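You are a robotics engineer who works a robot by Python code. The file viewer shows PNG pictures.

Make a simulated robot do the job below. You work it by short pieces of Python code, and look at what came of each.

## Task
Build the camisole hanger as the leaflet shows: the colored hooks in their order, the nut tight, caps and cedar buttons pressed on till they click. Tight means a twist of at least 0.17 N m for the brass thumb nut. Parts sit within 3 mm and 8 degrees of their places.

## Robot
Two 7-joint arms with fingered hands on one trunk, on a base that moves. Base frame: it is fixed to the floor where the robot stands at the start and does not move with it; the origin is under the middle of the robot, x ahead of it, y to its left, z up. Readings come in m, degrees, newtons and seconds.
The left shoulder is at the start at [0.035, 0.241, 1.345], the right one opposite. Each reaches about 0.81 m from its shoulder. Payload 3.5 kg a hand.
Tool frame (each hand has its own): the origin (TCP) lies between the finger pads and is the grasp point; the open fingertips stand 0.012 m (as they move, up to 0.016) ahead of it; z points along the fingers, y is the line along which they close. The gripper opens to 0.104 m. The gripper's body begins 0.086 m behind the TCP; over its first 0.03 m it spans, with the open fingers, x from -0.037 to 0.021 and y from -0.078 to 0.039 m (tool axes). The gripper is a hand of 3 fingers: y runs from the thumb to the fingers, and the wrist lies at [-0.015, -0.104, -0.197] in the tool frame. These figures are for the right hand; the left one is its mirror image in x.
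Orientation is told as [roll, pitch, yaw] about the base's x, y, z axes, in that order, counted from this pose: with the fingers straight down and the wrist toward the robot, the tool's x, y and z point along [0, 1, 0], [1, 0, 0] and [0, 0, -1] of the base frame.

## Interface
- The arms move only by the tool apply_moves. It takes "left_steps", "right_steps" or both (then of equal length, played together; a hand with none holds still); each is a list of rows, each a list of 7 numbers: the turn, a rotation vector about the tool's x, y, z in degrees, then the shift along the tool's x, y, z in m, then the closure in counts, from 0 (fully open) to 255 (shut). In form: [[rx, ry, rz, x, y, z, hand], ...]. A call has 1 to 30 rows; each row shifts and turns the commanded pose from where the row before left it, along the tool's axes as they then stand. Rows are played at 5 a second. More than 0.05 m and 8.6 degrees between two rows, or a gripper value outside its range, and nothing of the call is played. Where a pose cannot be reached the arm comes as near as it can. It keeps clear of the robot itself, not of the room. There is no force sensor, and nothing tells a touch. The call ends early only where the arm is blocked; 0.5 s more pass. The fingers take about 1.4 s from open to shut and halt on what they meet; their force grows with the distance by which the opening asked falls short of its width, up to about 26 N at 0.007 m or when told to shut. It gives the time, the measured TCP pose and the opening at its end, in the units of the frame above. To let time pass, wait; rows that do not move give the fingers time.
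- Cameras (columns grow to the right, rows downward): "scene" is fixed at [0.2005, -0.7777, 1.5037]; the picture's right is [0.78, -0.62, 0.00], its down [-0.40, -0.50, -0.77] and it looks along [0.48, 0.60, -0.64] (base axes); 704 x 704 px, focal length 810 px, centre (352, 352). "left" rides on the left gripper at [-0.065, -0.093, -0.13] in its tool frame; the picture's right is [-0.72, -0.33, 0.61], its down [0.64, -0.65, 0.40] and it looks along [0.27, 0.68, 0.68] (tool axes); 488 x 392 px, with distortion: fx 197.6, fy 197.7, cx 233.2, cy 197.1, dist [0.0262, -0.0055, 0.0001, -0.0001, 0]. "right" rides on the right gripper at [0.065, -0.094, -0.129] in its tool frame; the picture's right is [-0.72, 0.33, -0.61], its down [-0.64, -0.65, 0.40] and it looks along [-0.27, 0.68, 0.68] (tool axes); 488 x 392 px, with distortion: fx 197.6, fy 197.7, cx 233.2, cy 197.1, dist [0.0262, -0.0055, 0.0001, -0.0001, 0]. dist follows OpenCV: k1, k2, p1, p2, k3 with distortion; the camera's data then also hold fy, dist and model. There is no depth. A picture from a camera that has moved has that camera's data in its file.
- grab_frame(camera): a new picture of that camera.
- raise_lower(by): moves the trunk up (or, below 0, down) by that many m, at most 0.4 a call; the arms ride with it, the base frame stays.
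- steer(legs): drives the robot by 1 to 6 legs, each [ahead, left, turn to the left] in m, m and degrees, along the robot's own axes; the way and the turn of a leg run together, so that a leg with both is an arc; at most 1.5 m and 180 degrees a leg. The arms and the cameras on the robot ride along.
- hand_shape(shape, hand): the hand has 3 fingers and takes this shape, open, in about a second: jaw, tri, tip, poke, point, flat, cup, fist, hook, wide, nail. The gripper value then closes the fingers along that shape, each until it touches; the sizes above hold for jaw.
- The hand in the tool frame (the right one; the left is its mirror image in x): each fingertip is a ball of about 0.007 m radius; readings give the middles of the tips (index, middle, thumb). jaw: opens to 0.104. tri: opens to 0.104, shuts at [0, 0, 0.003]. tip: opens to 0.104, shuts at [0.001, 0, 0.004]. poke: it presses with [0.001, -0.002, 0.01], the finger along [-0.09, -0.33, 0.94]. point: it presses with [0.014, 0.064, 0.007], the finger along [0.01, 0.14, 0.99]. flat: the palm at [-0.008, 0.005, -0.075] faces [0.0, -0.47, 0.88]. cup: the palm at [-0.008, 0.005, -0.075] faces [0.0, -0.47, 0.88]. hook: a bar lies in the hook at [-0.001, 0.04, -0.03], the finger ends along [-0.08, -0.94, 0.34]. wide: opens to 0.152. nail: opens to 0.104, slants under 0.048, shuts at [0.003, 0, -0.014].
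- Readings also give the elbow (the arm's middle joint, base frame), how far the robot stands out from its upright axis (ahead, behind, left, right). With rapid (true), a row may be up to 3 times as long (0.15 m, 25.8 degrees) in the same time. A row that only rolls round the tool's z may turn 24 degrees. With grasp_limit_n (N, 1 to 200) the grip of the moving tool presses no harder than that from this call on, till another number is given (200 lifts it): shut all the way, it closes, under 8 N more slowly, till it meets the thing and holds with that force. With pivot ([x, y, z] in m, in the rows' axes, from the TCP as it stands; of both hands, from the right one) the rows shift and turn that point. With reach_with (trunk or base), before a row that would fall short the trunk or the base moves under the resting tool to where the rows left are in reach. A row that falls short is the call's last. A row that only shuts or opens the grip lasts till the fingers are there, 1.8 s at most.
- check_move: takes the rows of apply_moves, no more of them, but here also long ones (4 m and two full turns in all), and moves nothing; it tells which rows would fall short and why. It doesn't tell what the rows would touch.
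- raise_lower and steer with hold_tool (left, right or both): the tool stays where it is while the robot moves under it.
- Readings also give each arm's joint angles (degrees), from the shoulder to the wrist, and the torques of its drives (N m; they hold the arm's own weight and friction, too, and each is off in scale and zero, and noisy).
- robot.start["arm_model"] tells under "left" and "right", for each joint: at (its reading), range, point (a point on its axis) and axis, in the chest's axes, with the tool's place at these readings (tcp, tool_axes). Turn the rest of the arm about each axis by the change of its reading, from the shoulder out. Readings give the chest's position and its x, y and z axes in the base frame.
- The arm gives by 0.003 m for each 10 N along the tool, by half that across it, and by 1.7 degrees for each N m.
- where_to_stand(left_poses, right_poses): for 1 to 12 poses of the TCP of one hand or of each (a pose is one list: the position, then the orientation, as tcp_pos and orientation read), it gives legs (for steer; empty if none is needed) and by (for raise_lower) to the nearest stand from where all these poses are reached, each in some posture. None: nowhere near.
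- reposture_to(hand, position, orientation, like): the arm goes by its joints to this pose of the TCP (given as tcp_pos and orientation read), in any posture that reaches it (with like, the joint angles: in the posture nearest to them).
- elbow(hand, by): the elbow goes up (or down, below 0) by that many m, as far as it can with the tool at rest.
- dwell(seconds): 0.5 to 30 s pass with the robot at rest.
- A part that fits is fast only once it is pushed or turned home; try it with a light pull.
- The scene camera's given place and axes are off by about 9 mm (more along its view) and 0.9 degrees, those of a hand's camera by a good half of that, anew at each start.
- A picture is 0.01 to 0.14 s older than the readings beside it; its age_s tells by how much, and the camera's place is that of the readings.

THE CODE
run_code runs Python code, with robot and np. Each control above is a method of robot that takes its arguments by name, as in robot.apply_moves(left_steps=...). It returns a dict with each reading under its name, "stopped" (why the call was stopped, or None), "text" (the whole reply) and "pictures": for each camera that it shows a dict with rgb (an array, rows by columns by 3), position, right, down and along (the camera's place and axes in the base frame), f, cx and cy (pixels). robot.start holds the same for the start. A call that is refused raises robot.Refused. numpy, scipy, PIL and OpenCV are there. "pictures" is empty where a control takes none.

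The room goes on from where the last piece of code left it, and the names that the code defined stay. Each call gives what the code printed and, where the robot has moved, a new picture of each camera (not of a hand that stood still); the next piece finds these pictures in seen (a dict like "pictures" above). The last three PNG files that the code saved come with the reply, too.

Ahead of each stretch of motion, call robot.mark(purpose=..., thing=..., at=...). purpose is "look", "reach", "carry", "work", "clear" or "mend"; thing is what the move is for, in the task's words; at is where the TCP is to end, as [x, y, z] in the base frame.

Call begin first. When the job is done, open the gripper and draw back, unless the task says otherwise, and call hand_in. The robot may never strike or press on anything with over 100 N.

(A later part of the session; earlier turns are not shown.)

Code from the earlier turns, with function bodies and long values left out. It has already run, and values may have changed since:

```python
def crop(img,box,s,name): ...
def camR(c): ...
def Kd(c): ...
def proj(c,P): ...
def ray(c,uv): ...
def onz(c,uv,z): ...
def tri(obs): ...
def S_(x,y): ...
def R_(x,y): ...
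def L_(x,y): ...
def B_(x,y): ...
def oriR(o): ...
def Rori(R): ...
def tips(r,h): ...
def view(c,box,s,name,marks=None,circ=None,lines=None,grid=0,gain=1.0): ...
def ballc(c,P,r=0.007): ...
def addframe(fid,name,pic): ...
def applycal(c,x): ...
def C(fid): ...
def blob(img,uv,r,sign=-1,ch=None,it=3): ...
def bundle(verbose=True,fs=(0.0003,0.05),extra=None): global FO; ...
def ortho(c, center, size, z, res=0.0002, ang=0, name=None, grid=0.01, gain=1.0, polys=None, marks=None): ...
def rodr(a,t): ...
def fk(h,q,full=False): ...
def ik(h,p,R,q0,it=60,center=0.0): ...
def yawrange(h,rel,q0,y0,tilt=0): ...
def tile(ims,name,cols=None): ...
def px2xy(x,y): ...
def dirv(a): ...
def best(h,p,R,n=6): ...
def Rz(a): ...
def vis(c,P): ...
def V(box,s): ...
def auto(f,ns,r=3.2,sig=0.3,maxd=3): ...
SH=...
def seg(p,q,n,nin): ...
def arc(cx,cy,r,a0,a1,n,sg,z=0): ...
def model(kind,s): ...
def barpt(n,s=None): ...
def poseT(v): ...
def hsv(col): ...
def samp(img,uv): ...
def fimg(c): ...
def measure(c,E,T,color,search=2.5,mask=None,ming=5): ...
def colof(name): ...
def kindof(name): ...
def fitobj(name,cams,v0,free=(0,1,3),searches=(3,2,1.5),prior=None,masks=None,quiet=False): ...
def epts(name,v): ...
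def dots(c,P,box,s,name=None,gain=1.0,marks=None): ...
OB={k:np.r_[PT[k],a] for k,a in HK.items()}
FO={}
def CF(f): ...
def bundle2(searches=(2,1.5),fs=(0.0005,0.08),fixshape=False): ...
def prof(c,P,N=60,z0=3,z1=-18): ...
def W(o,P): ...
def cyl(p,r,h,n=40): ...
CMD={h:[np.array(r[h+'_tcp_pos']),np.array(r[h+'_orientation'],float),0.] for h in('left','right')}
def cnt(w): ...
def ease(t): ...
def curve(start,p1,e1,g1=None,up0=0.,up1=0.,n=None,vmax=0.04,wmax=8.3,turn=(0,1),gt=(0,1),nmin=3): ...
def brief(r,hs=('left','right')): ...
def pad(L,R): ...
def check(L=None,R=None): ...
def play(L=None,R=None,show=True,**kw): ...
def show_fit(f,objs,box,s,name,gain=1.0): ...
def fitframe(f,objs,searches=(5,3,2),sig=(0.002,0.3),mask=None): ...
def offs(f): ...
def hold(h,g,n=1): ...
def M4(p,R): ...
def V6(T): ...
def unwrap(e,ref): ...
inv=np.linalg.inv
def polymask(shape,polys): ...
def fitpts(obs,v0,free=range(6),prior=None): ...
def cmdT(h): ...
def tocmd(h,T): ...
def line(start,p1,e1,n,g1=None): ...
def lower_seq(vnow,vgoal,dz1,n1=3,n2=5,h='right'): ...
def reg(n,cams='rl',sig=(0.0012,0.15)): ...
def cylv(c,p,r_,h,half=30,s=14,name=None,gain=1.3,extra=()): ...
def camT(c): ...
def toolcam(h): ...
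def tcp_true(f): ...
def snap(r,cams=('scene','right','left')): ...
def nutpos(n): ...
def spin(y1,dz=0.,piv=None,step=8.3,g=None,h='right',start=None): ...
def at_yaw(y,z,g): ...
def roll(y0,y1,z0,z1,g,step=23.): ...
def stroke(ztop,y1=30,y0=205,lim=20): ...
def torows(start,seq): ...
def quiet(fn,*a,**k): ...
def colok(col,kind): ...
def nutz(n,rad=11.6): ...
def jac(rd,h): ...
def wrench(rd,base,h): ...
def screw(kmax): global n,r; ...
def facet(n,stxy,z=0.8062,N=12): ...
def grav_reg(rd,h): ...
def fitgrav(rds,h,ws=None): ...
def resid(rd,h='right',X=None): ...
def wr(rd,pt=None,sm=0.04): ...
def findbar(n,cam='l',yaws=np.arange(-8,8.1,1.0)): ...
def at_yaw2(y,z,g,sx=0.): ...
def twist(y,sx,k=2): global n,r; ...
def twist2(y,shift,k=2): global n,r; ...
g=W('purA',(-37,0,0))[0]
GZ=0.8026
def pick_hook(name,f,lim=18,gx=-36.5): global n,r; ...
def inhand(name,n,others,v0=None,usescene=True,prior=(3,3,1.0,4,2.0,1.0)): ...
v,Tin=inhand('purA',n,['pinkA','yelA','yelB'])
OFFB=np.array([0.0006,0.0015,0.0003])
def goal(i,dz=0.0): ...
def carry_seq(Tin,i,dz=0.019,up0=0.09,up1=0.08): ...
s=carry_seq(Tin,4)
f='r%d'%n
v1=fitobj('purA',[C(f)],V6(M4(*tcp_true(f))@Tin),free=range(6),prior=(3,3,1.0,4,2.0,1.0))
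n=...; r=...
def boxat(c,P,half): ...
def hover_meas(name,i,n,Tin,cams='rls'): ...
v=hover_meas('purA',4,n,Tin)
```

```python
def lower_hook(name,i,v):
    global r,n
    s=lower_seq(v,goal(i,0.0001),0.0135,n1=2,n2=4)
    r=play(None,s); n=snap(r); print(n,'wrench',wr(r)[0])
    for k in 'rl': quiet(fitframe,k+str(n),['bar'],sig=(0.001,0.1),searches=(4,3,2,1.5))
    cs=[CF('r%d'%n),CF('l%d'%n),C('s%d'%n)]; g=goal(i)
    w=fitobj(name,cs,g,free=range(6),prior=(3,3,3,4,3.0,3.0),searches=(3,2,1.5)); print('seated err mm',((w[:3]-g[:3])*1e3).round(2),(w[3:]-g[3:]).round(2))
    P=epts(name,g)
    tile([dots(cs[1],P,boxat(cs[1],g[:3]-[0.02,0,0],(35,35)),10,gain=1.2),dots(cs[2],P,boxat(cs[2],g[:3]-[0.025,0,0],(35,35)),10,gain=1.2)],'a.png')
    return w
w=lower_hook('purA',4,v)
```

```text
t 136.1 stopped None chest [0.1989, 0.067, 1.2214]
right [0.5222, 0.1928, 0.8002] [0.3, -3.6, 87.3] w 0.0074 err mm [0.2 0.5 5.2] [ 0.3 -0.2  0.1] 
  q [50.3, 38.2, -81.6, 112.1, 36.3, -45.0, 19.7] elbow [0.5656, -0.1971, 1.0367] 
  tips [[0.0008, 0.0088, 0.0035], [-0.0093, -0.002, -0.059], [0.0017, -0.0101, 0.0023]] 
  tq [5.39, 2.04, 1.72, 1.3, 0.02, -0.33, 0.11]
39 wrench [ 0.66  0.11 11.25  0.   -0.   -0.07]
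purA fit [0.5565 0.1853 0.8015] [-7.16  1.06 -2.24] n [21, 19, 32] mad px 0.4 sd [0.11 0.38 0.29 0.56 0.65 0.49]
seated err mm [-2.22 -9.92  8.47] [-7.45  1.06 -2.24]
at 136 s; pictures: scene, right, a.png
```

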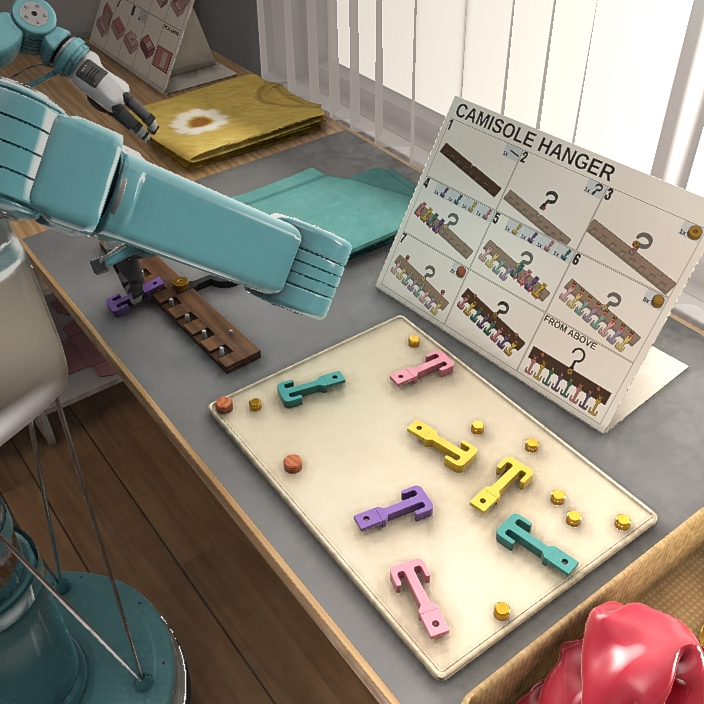

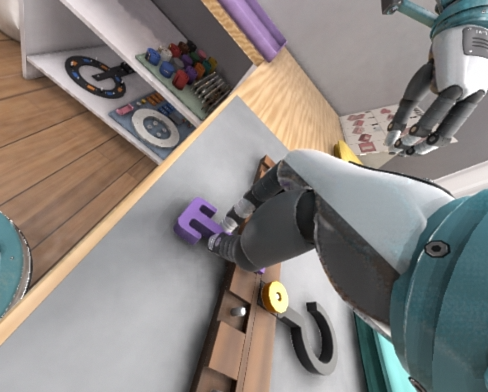

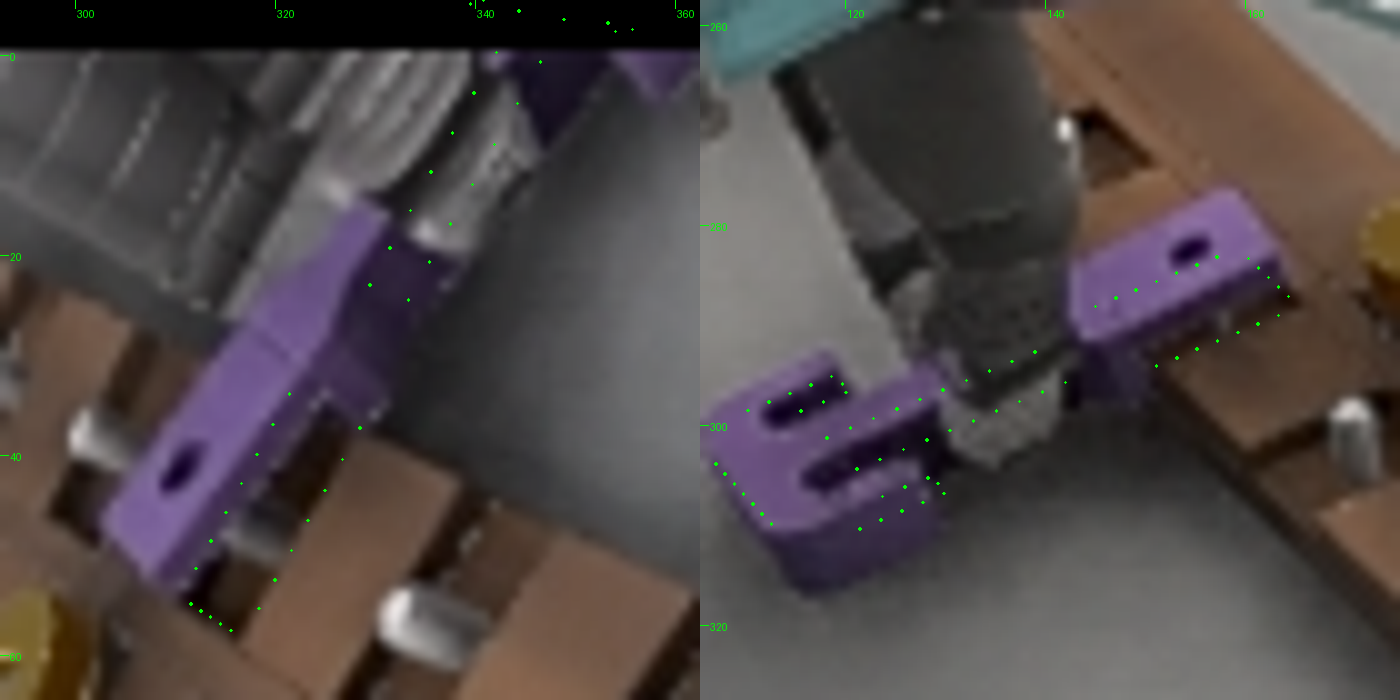

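```python
g=goal(4); cs=[CF('r39'),CF('l39'),C('s39')]
ql=blob(cs[1]['rgb'],(310.2,41.5),3.5); qs=blob(cs[2]['rgb'],(154.3,282.2),3.0); ph,e=tri([(cs[1],ql),(cs[2],qs)]); print(ph,e,g)
v0=np.r_[ph,-3,0,-7]
v=fitobj('purA',cs,v0,free=range(6),prior=(3,3,3,4,3.0,5.0),searches=(4,3,2,1.5)); print((v[:3]-g[:3])*1e3)
print(tcp_true('r38')[0],tcp_true('r39')[0],CMD['right'][0], FO['r39'])
fitobj('bar',[cs[2]],OB['bar']); fitobj('bar',[C('l39')],OB['bar']); fitobj('bar',[C('l38')],OB['bar'])
P=epts('purA',v)
tile([dots(cs[1],P,boxat(cs[1],g[:3]-[0.02,0,0],(35,35)),10,gain=1.2),dots(cs[2],P,boxat(cs[2],g[:3]-[0.025,0,0],(35,35)),10,gain=1.2)],'a.png')
dots(cs[0],np.r_[P,epts('bar',OB['bar'])],(160,180,300,392),6,'b.png',gain=1.2)
```

```text
[0.55685935 0.19096838 0.80604005] [array([ 0.2, -0.3]), array([ 0.2, -0.1])] [0.55870627 0.19518288 0.79300309 0.28612165 0.         0.        ]
purA fit [0.5568 0.1911 0.806 ] [ -6.22   0.07 -10.12] n [39, 23, 50] mad px 0.13 sd [0.08 0.14 0.1  0.24 0.31 0.25]
[-1.87995748 -4.07084255 13.04388431]
[0.52091976 0.19564494 0.81322346] [0.52154644 0.19468733 0.80029025] [0.52201541 0.19227895 0.79496381] [-0.00010963 -0.00133145  0.00058451 -0.00099974  0.00089752  0.00064957]
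bar fit [0.5736 0.1712 0.7935] [0.28] n [143] mad px 0.07 sd [0.07 0.11 0.04]
bar fit [0.5735 0.1694 0.7935] [0.34] n [191] mad px 0.21 sd [0.04 0.09 0.02]
bar fit [0.5738 0.1708 0.7935] [0.32] n [194] mad px 0.14 sd [0.04 0.08 0.02]
at 136 s; pictures: a.png, b.png
```

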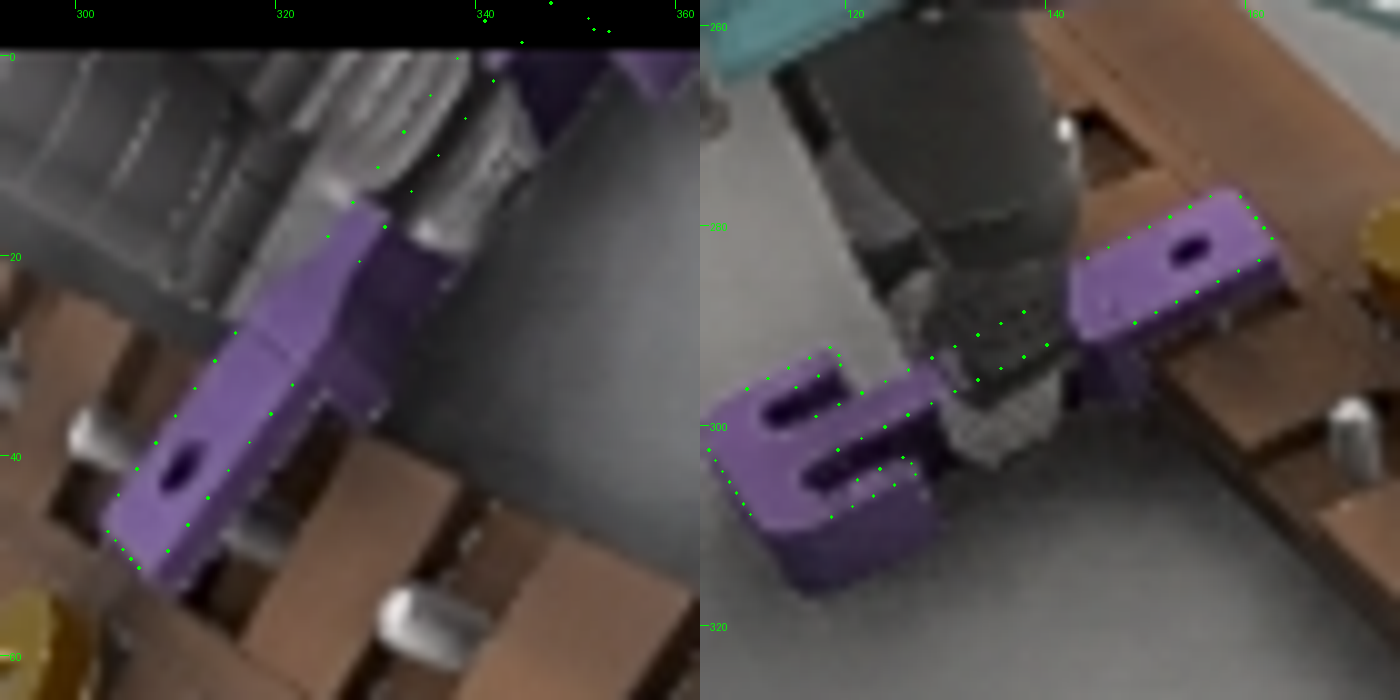

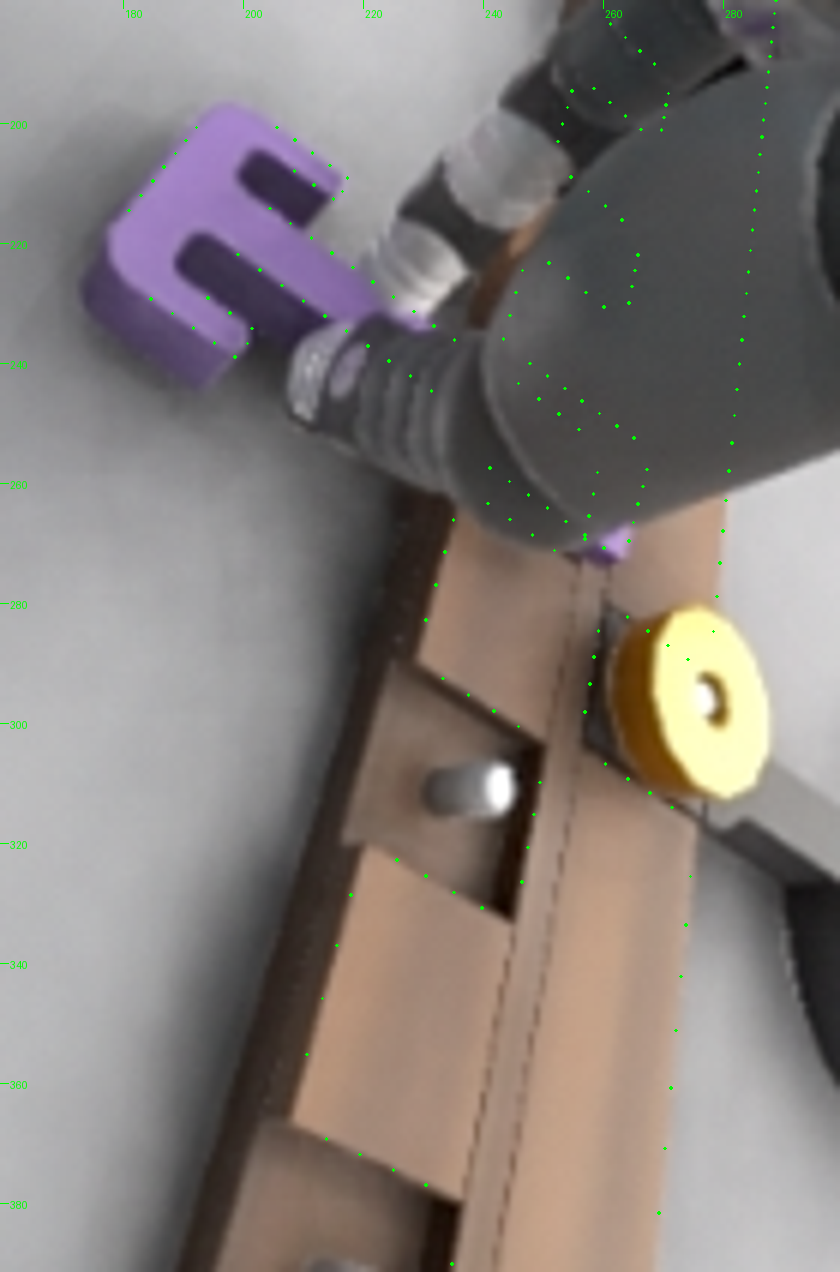

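```python
bar_now=OB['bar'].copy()
ims=[]
for f,o,i in [('l3','bar0',4),('l3','bar0',3),('l4','bar0',2),('r6','bar6',6),('r6','bar6',5),('r39','bar',5)]:
    p=W(o,barpt('pin%d'%i))[0]; c=CF(f)
    ims.append(view(c,boxat(c,p-[0,0,0.005],(14,14)),16,None,lines=[proj(c,L) for L in cyl(p,0.003,0.0118)],gain=1.2))
for f,o in [('r3','yelA'),('r8','pinkA'),('r4','yelA')]:
    p=OB[o][:3]; c=CF(f); ims.append(view(c,boxat(c,p,(14,14)),16,None,lines=[proj(c,L) for L in cyl(p,0.0035,0.005)],gain=1.2))
tile(ims,'a.png',3)
```

```text
at 136 s; pictures: a.png
```

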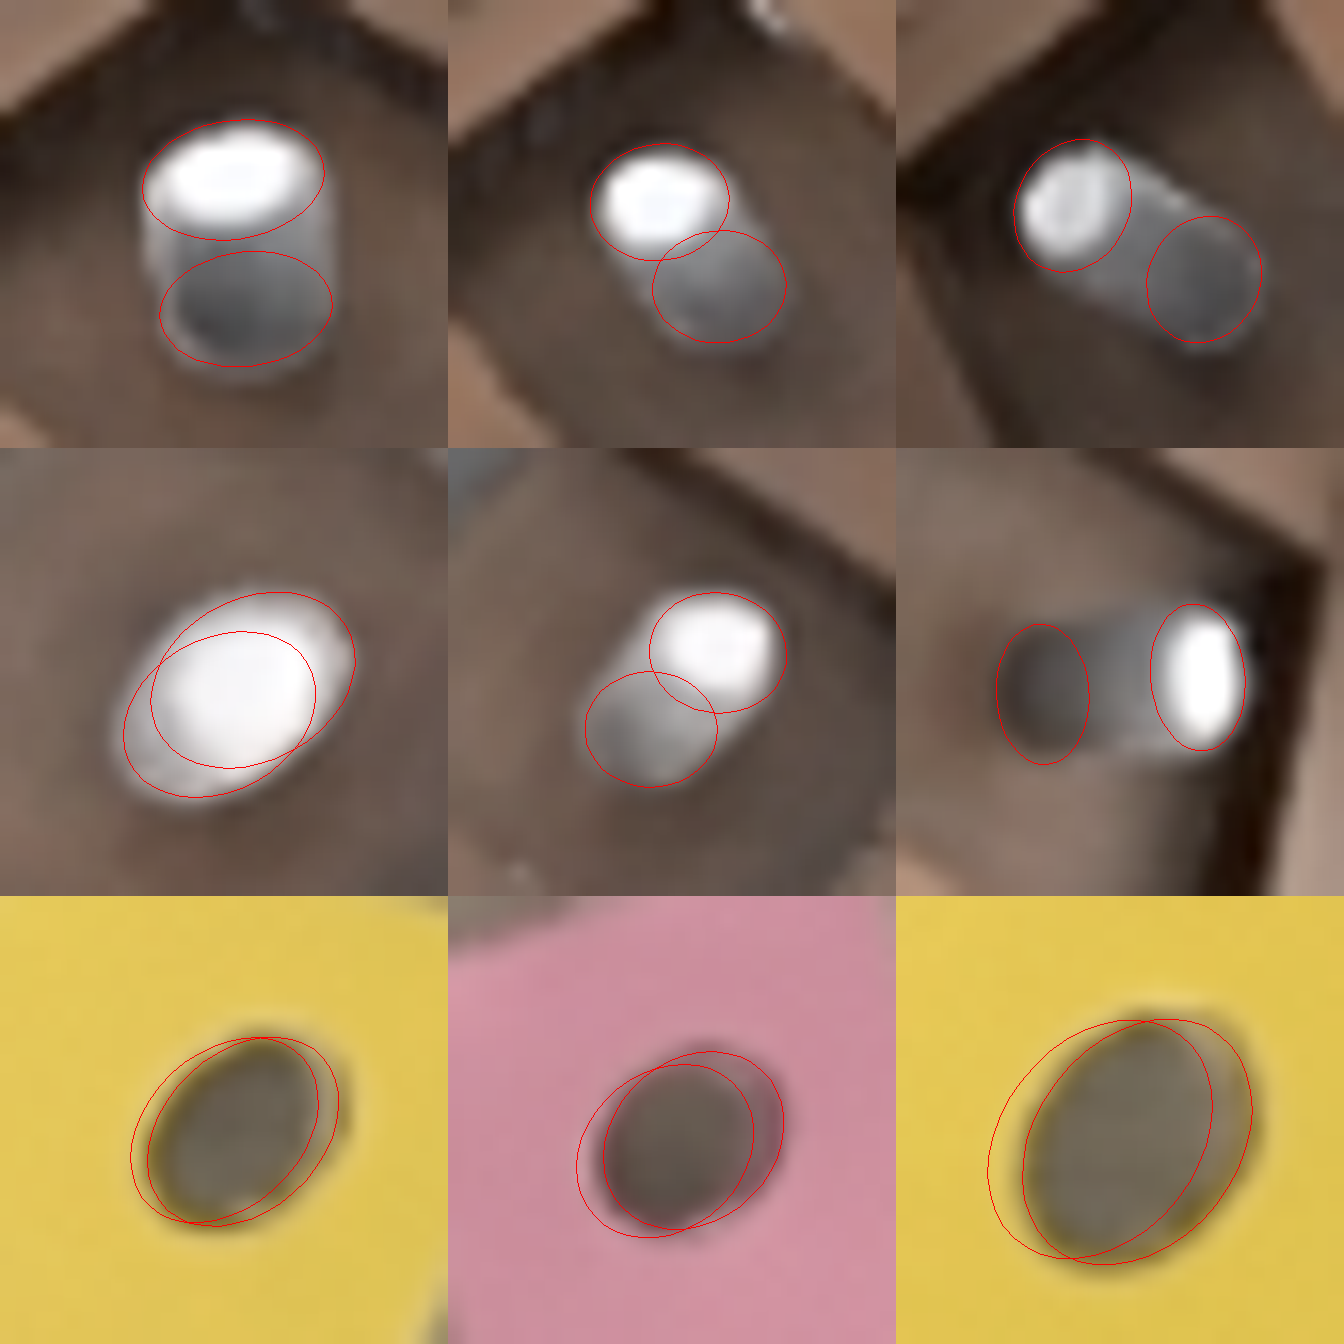

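```python
robot.mark(purpose='mend',thing='purple hook for place 4',at=[0.522,0.194,0.808])
Tin=inv(M4(*tcp_true('r39')))@M4(*poseT(v))
T=M4(*poseT(goal(4,0.0150)))@inv(Tin); e=unwrap(Rori(T[:3,:3]),90); p=T[:3,3]-[-0.0003,0.002,-0.0002]; print(p,e)
s=line(CMD['right'],CMD['right'][0]+[0,0,0.010],CMD['right'][1],2); s+=line(s[-1],p,e,3)
r=play(None,s); n=snap(r); print(n,wr(r)[0])
def hover_meas(name,i,n,Tin,cams='rls',prior=(3,3,3,6,3.0,4.0)):
    for k in 'rl': quiet(fitframe,k+str(n),['bar'],sig=(0.001,0.1),searches=(4,3,2,1.5))
    f='r%d'%n; v0=V6(M4(*tcp_true(f))@Tin); g=goal(i); print('pred',v0[:3].round(4),v0[3:].round(2),'goal',g[:4].round(4),'offs',(offs(f)[0]*1e3).round(1))
    cs={'r':CF(f),'l':CF('l%d'%n),'s':C('s%d'%n)}
    vr=fitobj(name,[cs['r']],v0,free=range(6),prior=(3,3,0.7,6,2.0,1.5),searches=(5,3,2,1.5))
    v=fitobj(name,[cs[k] for k in cams],vr,free=range(6),prior=prior,searches=(3,2.5,2,1.5))
    pb=poseT(v)[0]+poseT(v)[1]@[0,0,-0.0045]
    print('hole-pin mm: right only',((vr[:2]-g[:2])*1e3).round(2),'all',((pb[:2]-g[:2])*1e3).round(2),'height',round((v[2]-g[2])*1e3,1))
    P=np.r_[epts(name,v),epts('bar',OB['bar'])]; mk=[v[:3],W('bar',barpt('pin%d'%i))[0]]
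    ims=[dots(cs['r'],P,(165,185,285,305),5,gain=1.2),dots(cs['l'],P,boxat(cs['l'],v[:3]-[0.01,0,0],(30,30)),10,gain=1.2,marks=mk),dots(cs['s'],P,boxat(cs['s'],v[:3]-[0.025,0,0],(37,37)),8,gain=1.2,marks=mk)]
    tile(ims,'a.png')
    return v
v=hover_meas('purA',4,n,Tin)
```

```text
[0.52308864 0.19273832 0.80876773] [10.34483966 -4.11169689 93.03314611]
t 137.5 stopped None chest [0.1999, 0.0679, 1.2213]
right [0.5225, 0.1936, 0.8092] [10.4, -3.9, 93.0] w 0.0062 err mm [-0.6  0.9  0.4] [-0.2  0.  -0. ] 
  q [57.9, 39.3, -85.5, 105.0, 66.1, -37.4, 0.2] elbow [0.5856, -0.1903, 1.0599] 
  tips [[0.0008, 0.0088, 0.0035], [-0.0093, -0.002, -0.059], [0.0007, -0.0102, 0.003]] 
  tq [9.9, 1.24, 5.66, 3.45, 0.15, 0.65, 0.18]
40 [ 0.45 -0.98 -0.68  0.   -0.   -0.05]
pred [0.5587 0.1946 0.8088] [ 0.21 -0.16  0.07] goal [0.5587 0.1952 0.793  0.2861] offs [-0.3  1.4  0.6]
purA fit [0.5595 0.1911 0.8086] [-1.13  0.21  3.31] n [33] mad px 0.12 sd [0.12 0.61 0.73 0.54 0.61 0.8 ]
purA fit [0.5588 0.1955 0.8023] [1.5  1.66 7.38] n [36, 23, 50] mad px 0.12 sd [0.09 0.15 0.1  0.23 0.31 0.2 ]
hole-pin mm: right only [ 0.76 -4.06] all [-0.48  0.39] height 9.2
at 137 s; pictures: scene, right, a.png
```

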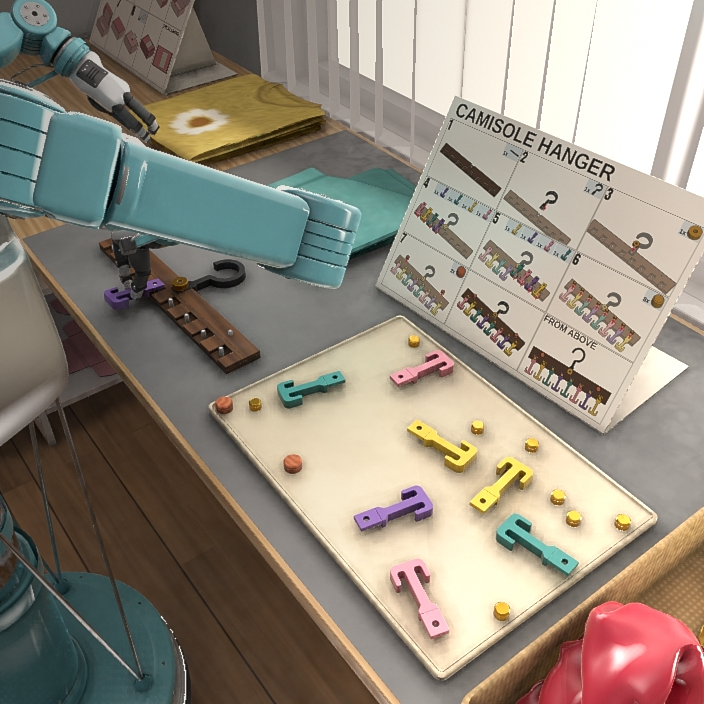

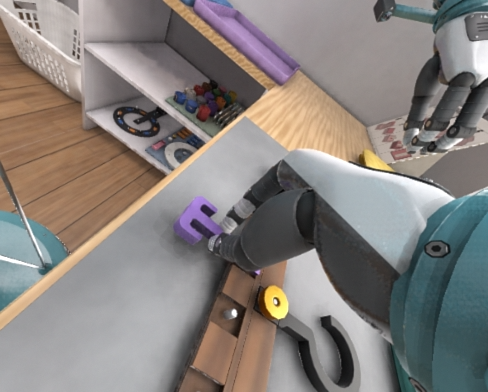

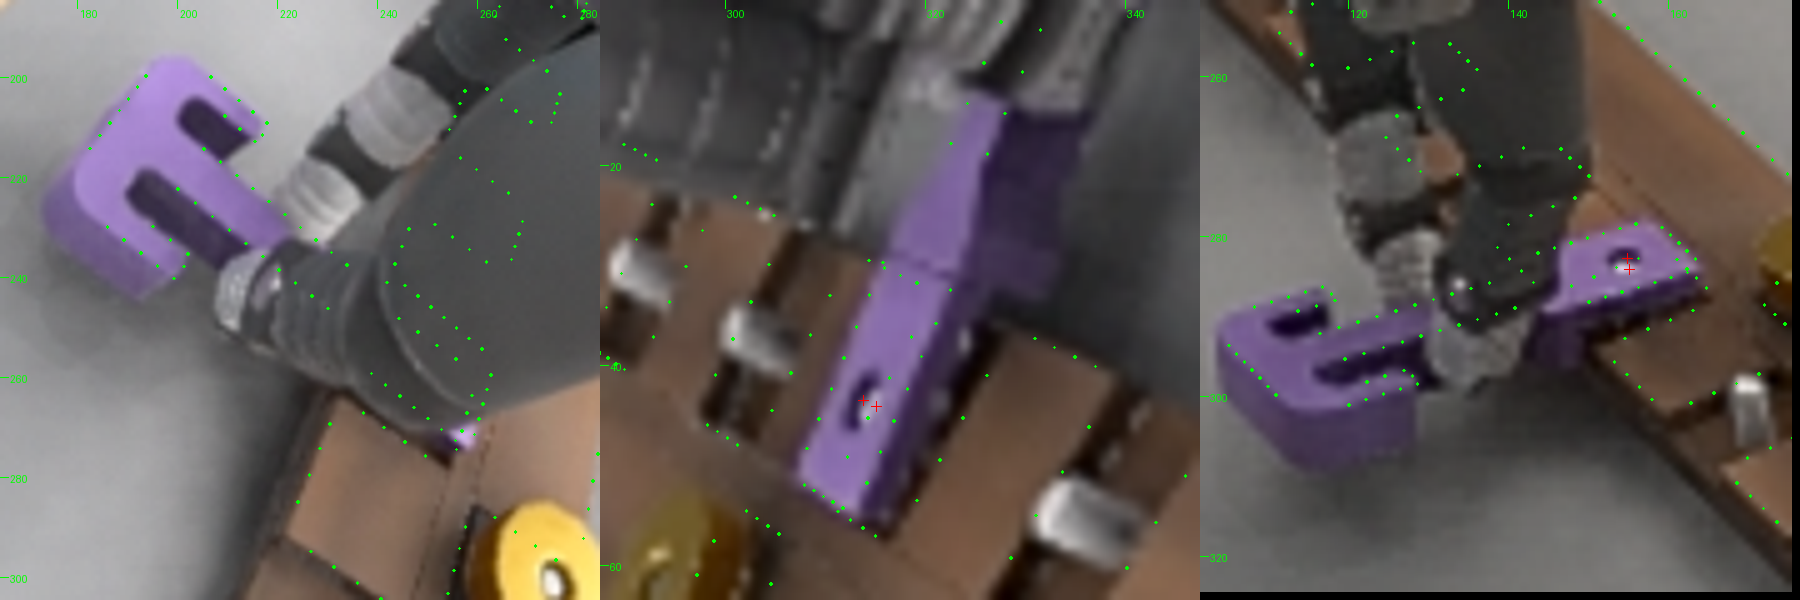

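```python
def lower_hook(name,i,v,dz1,n1=2,n2=3,extra=(0,0,0)):
    global r,n
    g=goal(i,0.0002); g[:3]+=extra; s=lower_seq(v,g,dz1,n1=n1,n2=n2)
    r=play(None,s); n=snap(r); print(n,'wrench',wr(r)[0])
    for k in 'rl': quiet(fitframe,k+str(n),['bar'],sig=(0.001,0.1),searches=(4,3,2,1.5))
    cs=[CF('r%d'%n),CF('l%d'%n),C('s%d'%n)]; g=goal(i)
    w=fitobj(name,cs,g,free=range(6),prior=(3,3,3,4,3.0,3.0),searches=(3,2,1.5)); print('seated err mm',((w[:3]-g[:3])*1e3).round(2),(w[3:]-g[3:]).round(2))
    P=epts(name,g)
    tile([dots(cs[1],P,boxat(cs[1],g[:3]-[0.02,0,0],(35,35)),10,gain=1.2),dots(cs[2],P,boxat(cs[2],g[:3]-[0.025,0,0],(35,35)),10,gain=1.2)],'a.png')
    return w
robot.mark(purpose='carry',thing='purple hook for place 4',at=[0.522,0.194,0.795])
w=lower_hook('purA',4,v,0.007)
```

```text
t 138.9 stopped None chest [0.1998, 0.068, 1.2212]
right [0.522, 0.1945, 0.7955] [2.9, -2.2, 92.1] w 0.0062 err mm [-0.4  1.2  0.4] [-0.  -0.1 -0.2] 
  q [55.7, 37.8, -86.2, 108.0, 48.1, -40.8, 11.4] elbow [0.5775, -0.1894, 1.0529] 
  tips [[0.0008, 0.0088, 0.0035], [-0.0093, -0.002, -0.059], [0.0007, -0.0102, 0.003]] 
  tq [9.69, 0.54, 5.0, 3.11, 0.06, 0.8, 0.09]
41 wrench [0.26 0.75 1.54 0.   0.01 0.06]
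purA fit [0.5589 0.1958 0.7935] [ 0.95  0.35 -0.48] n [38, 22, 48] mad px 0.11 sd [0.1  0.14 0.11 0.23 0.31 0.24]
seated err mm [0.22 0.58 0.47] [ 0.67  0.35 -0.48]
at 139 s; pictures: scene, right, a.png
```

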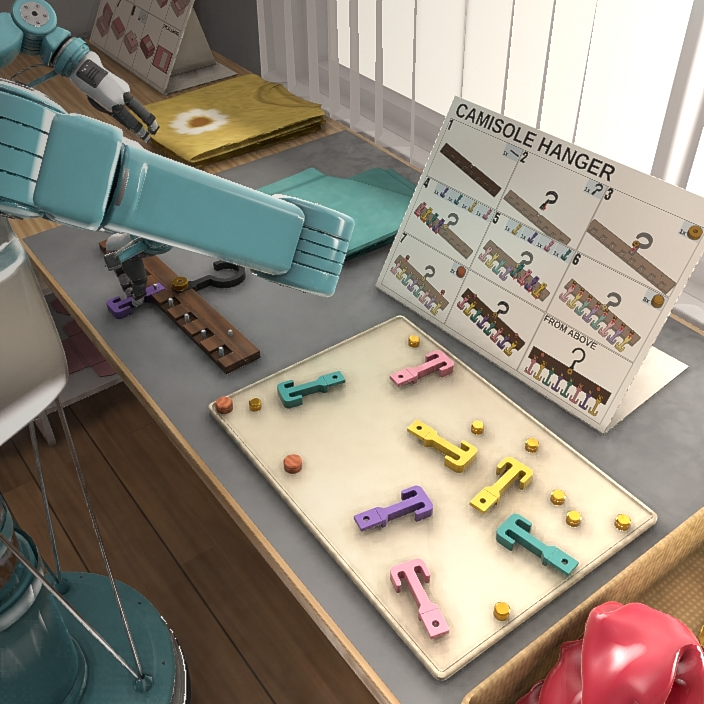

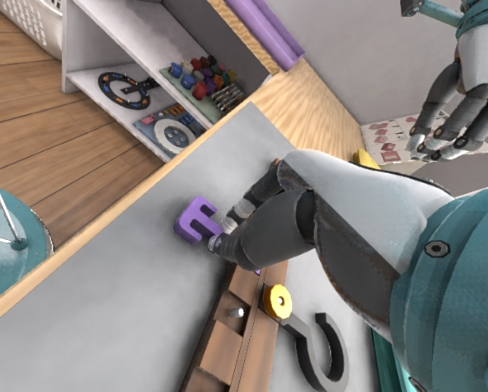

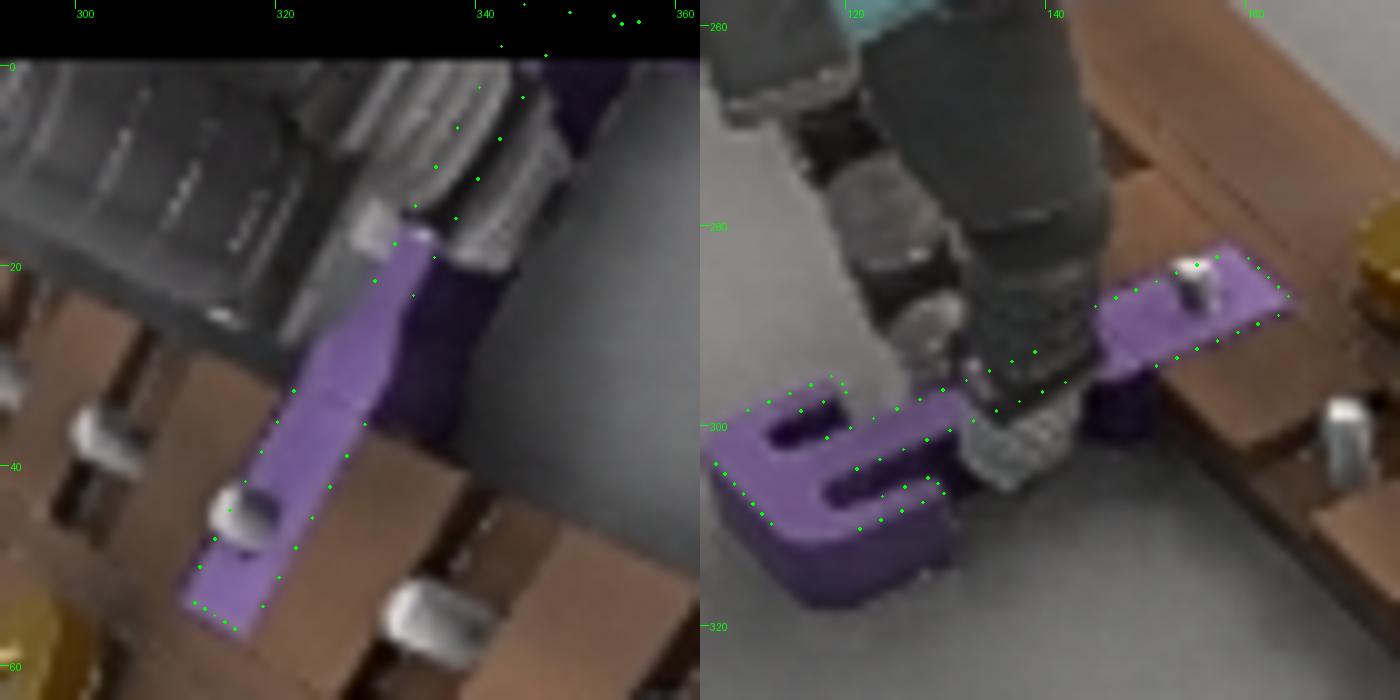

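```python
TRAY=['tealA','pinkA','yelA','yelB','purB','tealB','pinkB']
def go_hook(name,yaw,label,placed=None,h=0.08):
    global r,n
    g=W(name,(-36.5,0,0))[0]; yaw=unwrap([0,0,OB[name][3]+90],yaw)[2]
    s=curve([CMD['right'][0],CMD['right'][1],cnt(0.022)],[g[0]+0.0008,g[1]-0.0012,0.827],yaw,up0=h,up1=0.06,turn=(0.12,0.92),nmin=10,vmax=0.045)
    ck=check(None,s+line(s[-1],s[-1][0]-[0,0,0.026],s[-1][1],1))
    if 'every row' not in ck['text']: return False
    robot.mark(purpose='clear',thing=placed,at=(CMD['right'][0]+[0,0,0.02]).round(4).tolist())
    r=play(None,hold('right',cnt(0.022)),show=False)
    robot.mark(purpose='reach',thing=label,at=s[-1][0].round(4).tolist())
    r=play(None,s); n=snap(r); f='r%d'%n; print(n)
    fitframe(f,TRAY,sig=(0.0012,0.15),searches=(4,3,2)); print('offs',offs(f))
    fitobj(name,[CF(f)],OB[name])
    b=fitobj('bar',[C('s%d'%n)],OB['bar']); b=fitobj('bar',[C('l%d'%n)],OB['bar'])
    return True
def check_placed(name,i,n):
    quiet(fitframe,'l%d'%n,['bar'],sig=(0.001,0.1),searches=(3,2,1.5)); cs=[CF('l%d'%n),C('s%d'%n)]; g=goal(i)
    w=fitobj(name,cs,g,free=range(6),prior=(3,3,3,4,3.0,3.0),searches=(3,2,1.5)); print('placed',i,'err mm',((w[:3]-g[:3])*1e3).round(2),(w[3:]-g[3:]).round(2))
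go_hook('tealA',75,'teal hook for place 3','purple hook in place 4'); check_placed('purA',4,n)
```

```text
check 17 rows: every row is in reach
right fingertips at the last pose, as now bent (base frame): [[0.611, -0.125, 0.798], [0.618, -0.139, 0.86], [0.606, -0.144, 0.798]]
t 143.8 stopped None chest [0.1999, 0.068, 1.2212]
right [0.6084, -0.1332, 0.8271] [0.2, -0.2, 75.0] w 0.0223 err mm [-2.   2.6  0.1] [ 0.2  0.1 -0.1] 
  q [48.9, 94.9, -88.5, 118.5, 103.9, -15.2, -47.3] elbow [0.4746, -0.4019, 1.2158] 
  tips [[-0.0001, 0.0184, 0.0043], [-0.0086, -0.0039, -0.0475], [0.0007, -0.0187, 0.0043]] 
  tq [3.2, 6.76, 4.38, 1.45, 0.09, 0.49, 0.16]
42
r42 frame corr cam [ 0.17  0.14 -0.68  0.03 -0.   -0.06] world mm [-0.1  -0.49  0.51] n 100 mad 0.16
offs (array([-0.00147029,  0.00204417,  0.00072369]), array([ 0.1574483 , -0.21154764, -0.04240859]))
tealA fit [ 0.6451 -0.1443  0.8009] [-15.26] n [36] mad px 0.19 sd [0.15 0.43 0.44]
bar fit [0.5727 0.1714 0.7935] [0.32] n [211] mad px 0.08 sd [0.05 0.1  0.02]
bar fit [0.5727 0.1709 0.7935] [0.34] n [204] mad px 0.13 sd [0.04 0.07 0.02]
purA fit [0.5586 0.1956 0.7935] [ 1.06  0.36 -0.54] n [28, 60] mad px 0.11 sd [0.17 0.17 0.12 0.3  0.4  0.21]
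placed 4 err mm [-0.06  0.44  0.54] [ 0.78  0.36 -0.54]
at 144 s; pictures: scene, right
```

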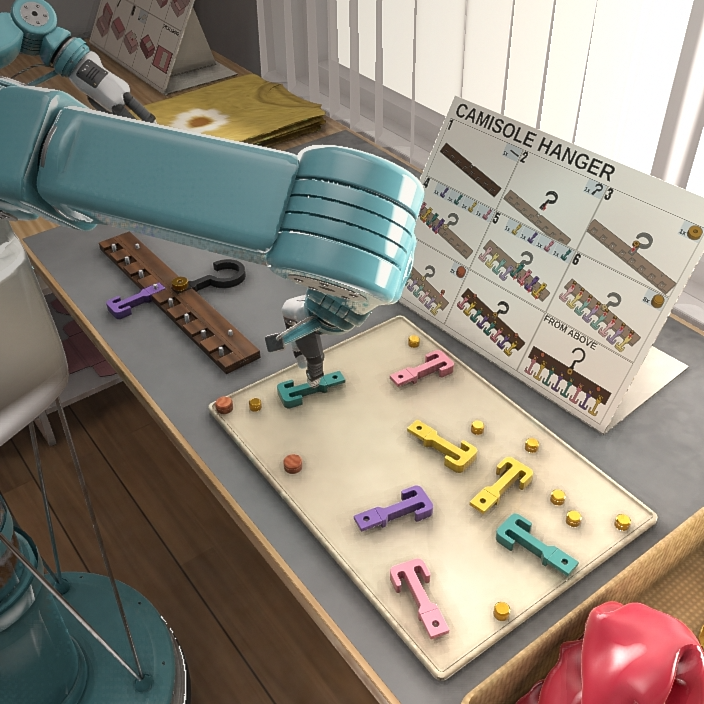

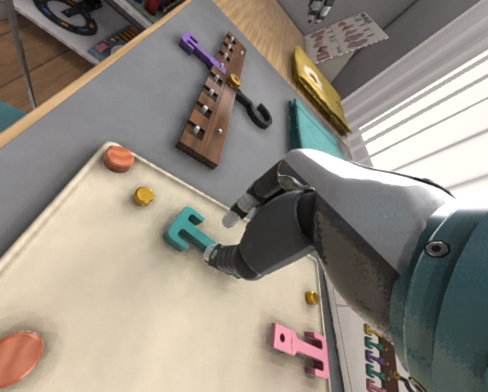

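```python
def updbar(n,mn=90):
    c=C('s%d'%n); i,_,_=measure(c,model('bar',SH),poseT(OB['bar']),'bar',2)
    if len(i)>=mn:
        b=quiet(fitobj,'bar',[c],OB['bar']); d=b-OB['bar']; OB['bar']=b; print('bar',b.round(4),'moved',(d[:2]*1e3).round(2),d[3].round(2),len(i))
    else: print('bar hidden in scene',len(i))
updbar(n)
OFFB=np.array([-0.0003,0.0019,0.0001])
def fetch(name,i,label):
    global r,n,Tin,v
    robot.mark(purpose='reach',thing=label,at=np.r_[W(name,(-36.5,0,0))[0][:2],GZ].round(4).tolist())
    pick_hook(name,'r%d'%n); TRAY.remove(name)
    v,Tin=inhand(name,n,TRAY)
    if not 0.004<r['right_grip_width']<0.016: print('grip odd'); return
    s=carry_seq(Tin,i,dz=0.0175); ck=check(None,s+line(s[-1],s[-1][0]-[0,0,0.018],s[-1][1],1))
    if 'every row' not in ck['text']: return
    robot.mark(purpose='carry',thing=label,at=s[-1][0].round(4).tolist())
    r=play(None,s); n=snap(r); print(n); updbar(n)
    v=hover_meas(name,i,n,Tin)
fetch('tealA',3,'teal hook for place 3')
```

```text
bar [0.5727 0.1714 0.7935 0.3191] moved [-0.94  0.12] 0.03 213
t 146.5 stopped None chest [0.1997, 0.068, 1.2213]
right [0.6094, -0.1336, 0.802] [-0.4, 0.0, 75.0] w 0.004 err mm [-1.5  1.9 -0.1] [ 0.1 -0.3 -0.1] 
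  q [47.0, 91.3, -89.9, 115.1, 102.8, -12.1, -48.0] elbow [0.4837, -0.3939, 1.2026] 
  tips [[0.0023, 0.0072, 0.0037], [-0.0088, -0.0043, -0.0523], [0.0002, -0.0091, 0.0023]] 
  tq [3.67, 7.31, 3.83, 1.84, 0.16, 0.28, 0.09]
43 wrench [ 0.76 -0.43  0.73  0.   -0.01  0.05]
r43 frame corr cam [ 0.25 -0.26  0.82 -0.02 -0.01  0.14] world mm [ 0.44  0.72 -0.3 ] n 64 mad 0.08
tealA fit [ 0.6467 -0.1371  0.7993] [-7.58 -1.18  0.66] n [29, 48] mad px 0.11 sd [0.18 0.39 0.39 0.3  0.35 0.28]
tcp [ 0.6098 -0.1327  0.8021] in hand [-36.76  -5.43  -2.97] [-172.49   -1.15    0.91]
grip odd
at 146 s; pictures: scene, right, a.png
```

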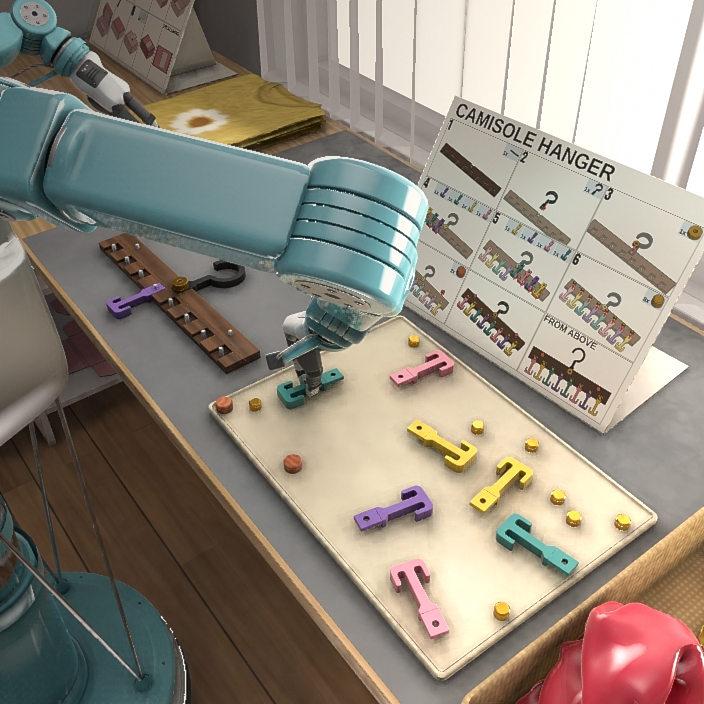

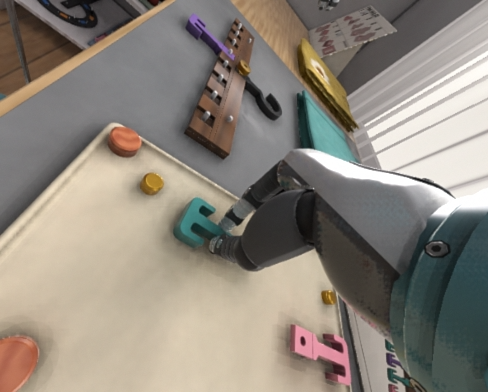

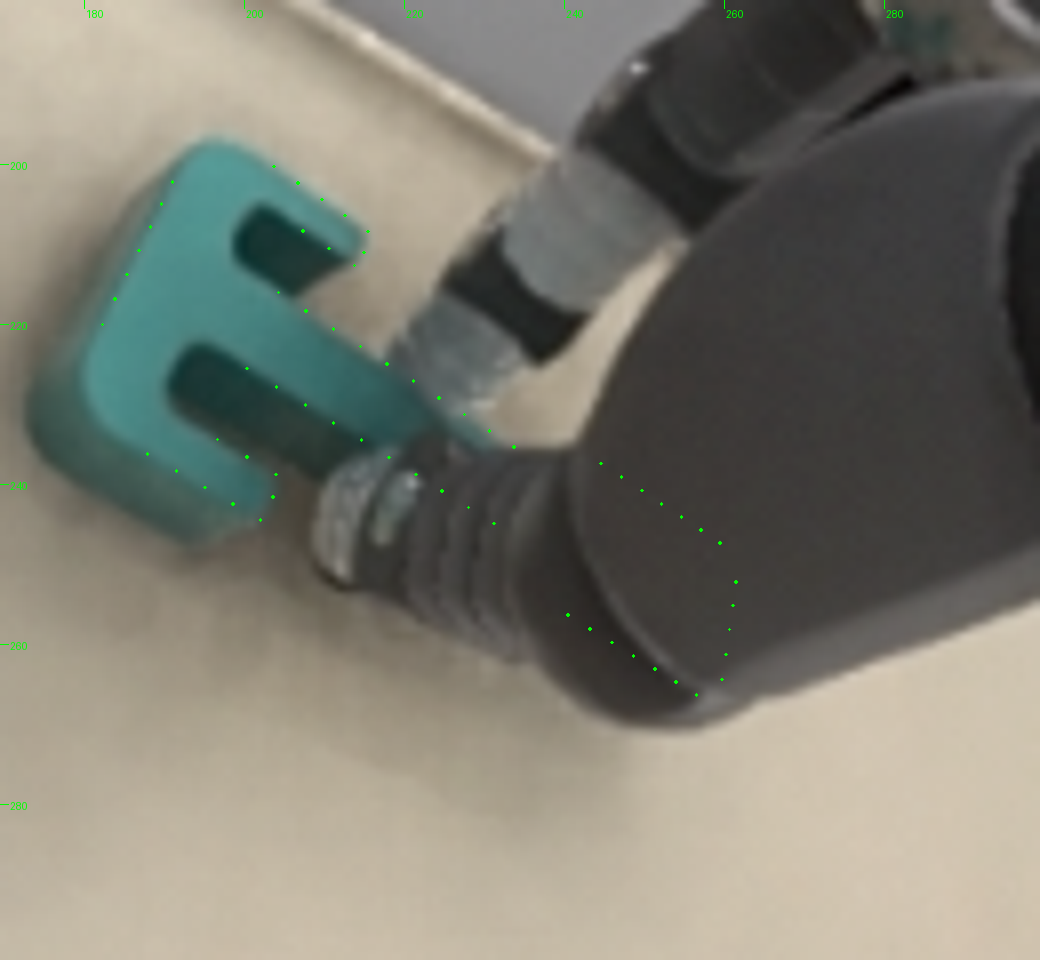

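```python
def bring(name,i,label):
    global r,n,v
    s=carry_seq(Tin,i,dz=0.0175); ck=check(None,s+line(s[-1],s[-1][0]-[0,0,0.018],s[-1][1],1))
    if 'every row' not in ck['text']: return
    robot.mark(purpose='carry',thing=label,at=s[-1][0].round(4).tolist())
    r=play(None,s); n=snap(r); print(n); updbar(n)
    v=hover_meas(name,i,n,Tin)
bring('tealA',3,'teal hook for place 3')
```

```text
check 19 rows: every row is in reach
right fingertips at the last pose, as now bent (base frame): [[0.52, 0.25, 0.79], [0.528, 0.236, 0.846], [0.519, 0.232, 0.791]]
t 150.4 stopped None chest [0.1999, 0.068, 1.2211]
right [0.5202, 0.2415, 0.8126] [-0.8, -1.3, 82.7] w 0.004 err mm [-0.4  0.9 -0.2] [ 0.  -0.1 -0.1] 
  q [57.1, 28.7, -85.8, 107.7, 33.1, -52.2, 31.3] elbow [0.5796, -0.1405, 1.0436] 
  tips [[0.0023, 0.0072, 0.0037], [-0.0095, -0.0018, -0.0586], [0.0008, -0.0104, 0.0034]] 
  tq [10.51, -0.34, 5.55, 3.45, -0.27, 0.73, 0.12]
44
bar [0.5727 0.1714 0.7935 0.3249] moved [-0.01 -0.  ] 0.01 173
pred [0.5568 0.243  0.8099] [0.14 0.12 0.  ] goal [0.5575 0.2433 0.793  0.3249] offs [-1.   1.7 -0.5]
tealA fit [0.5559 0.2401 0.8096] [-4.62 -0.21 -0.09] n [33] mad px 0.09 sd [0.32 0.83 0.74 0.57 0.66 0.88]
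tealA fit [0.5554 0.2388 0.8111] [-4.87 -0.93  0.11] n [33, 23, 39] mad px 0.11 sd [0.09 0.15 0.1  0.22 0.31 0.22]
hole-pin mm: right only [-1.58 -3.23] all [-2.1  -4.64] height 18.1
at 150 s; pictures: scene, right, a.png
```

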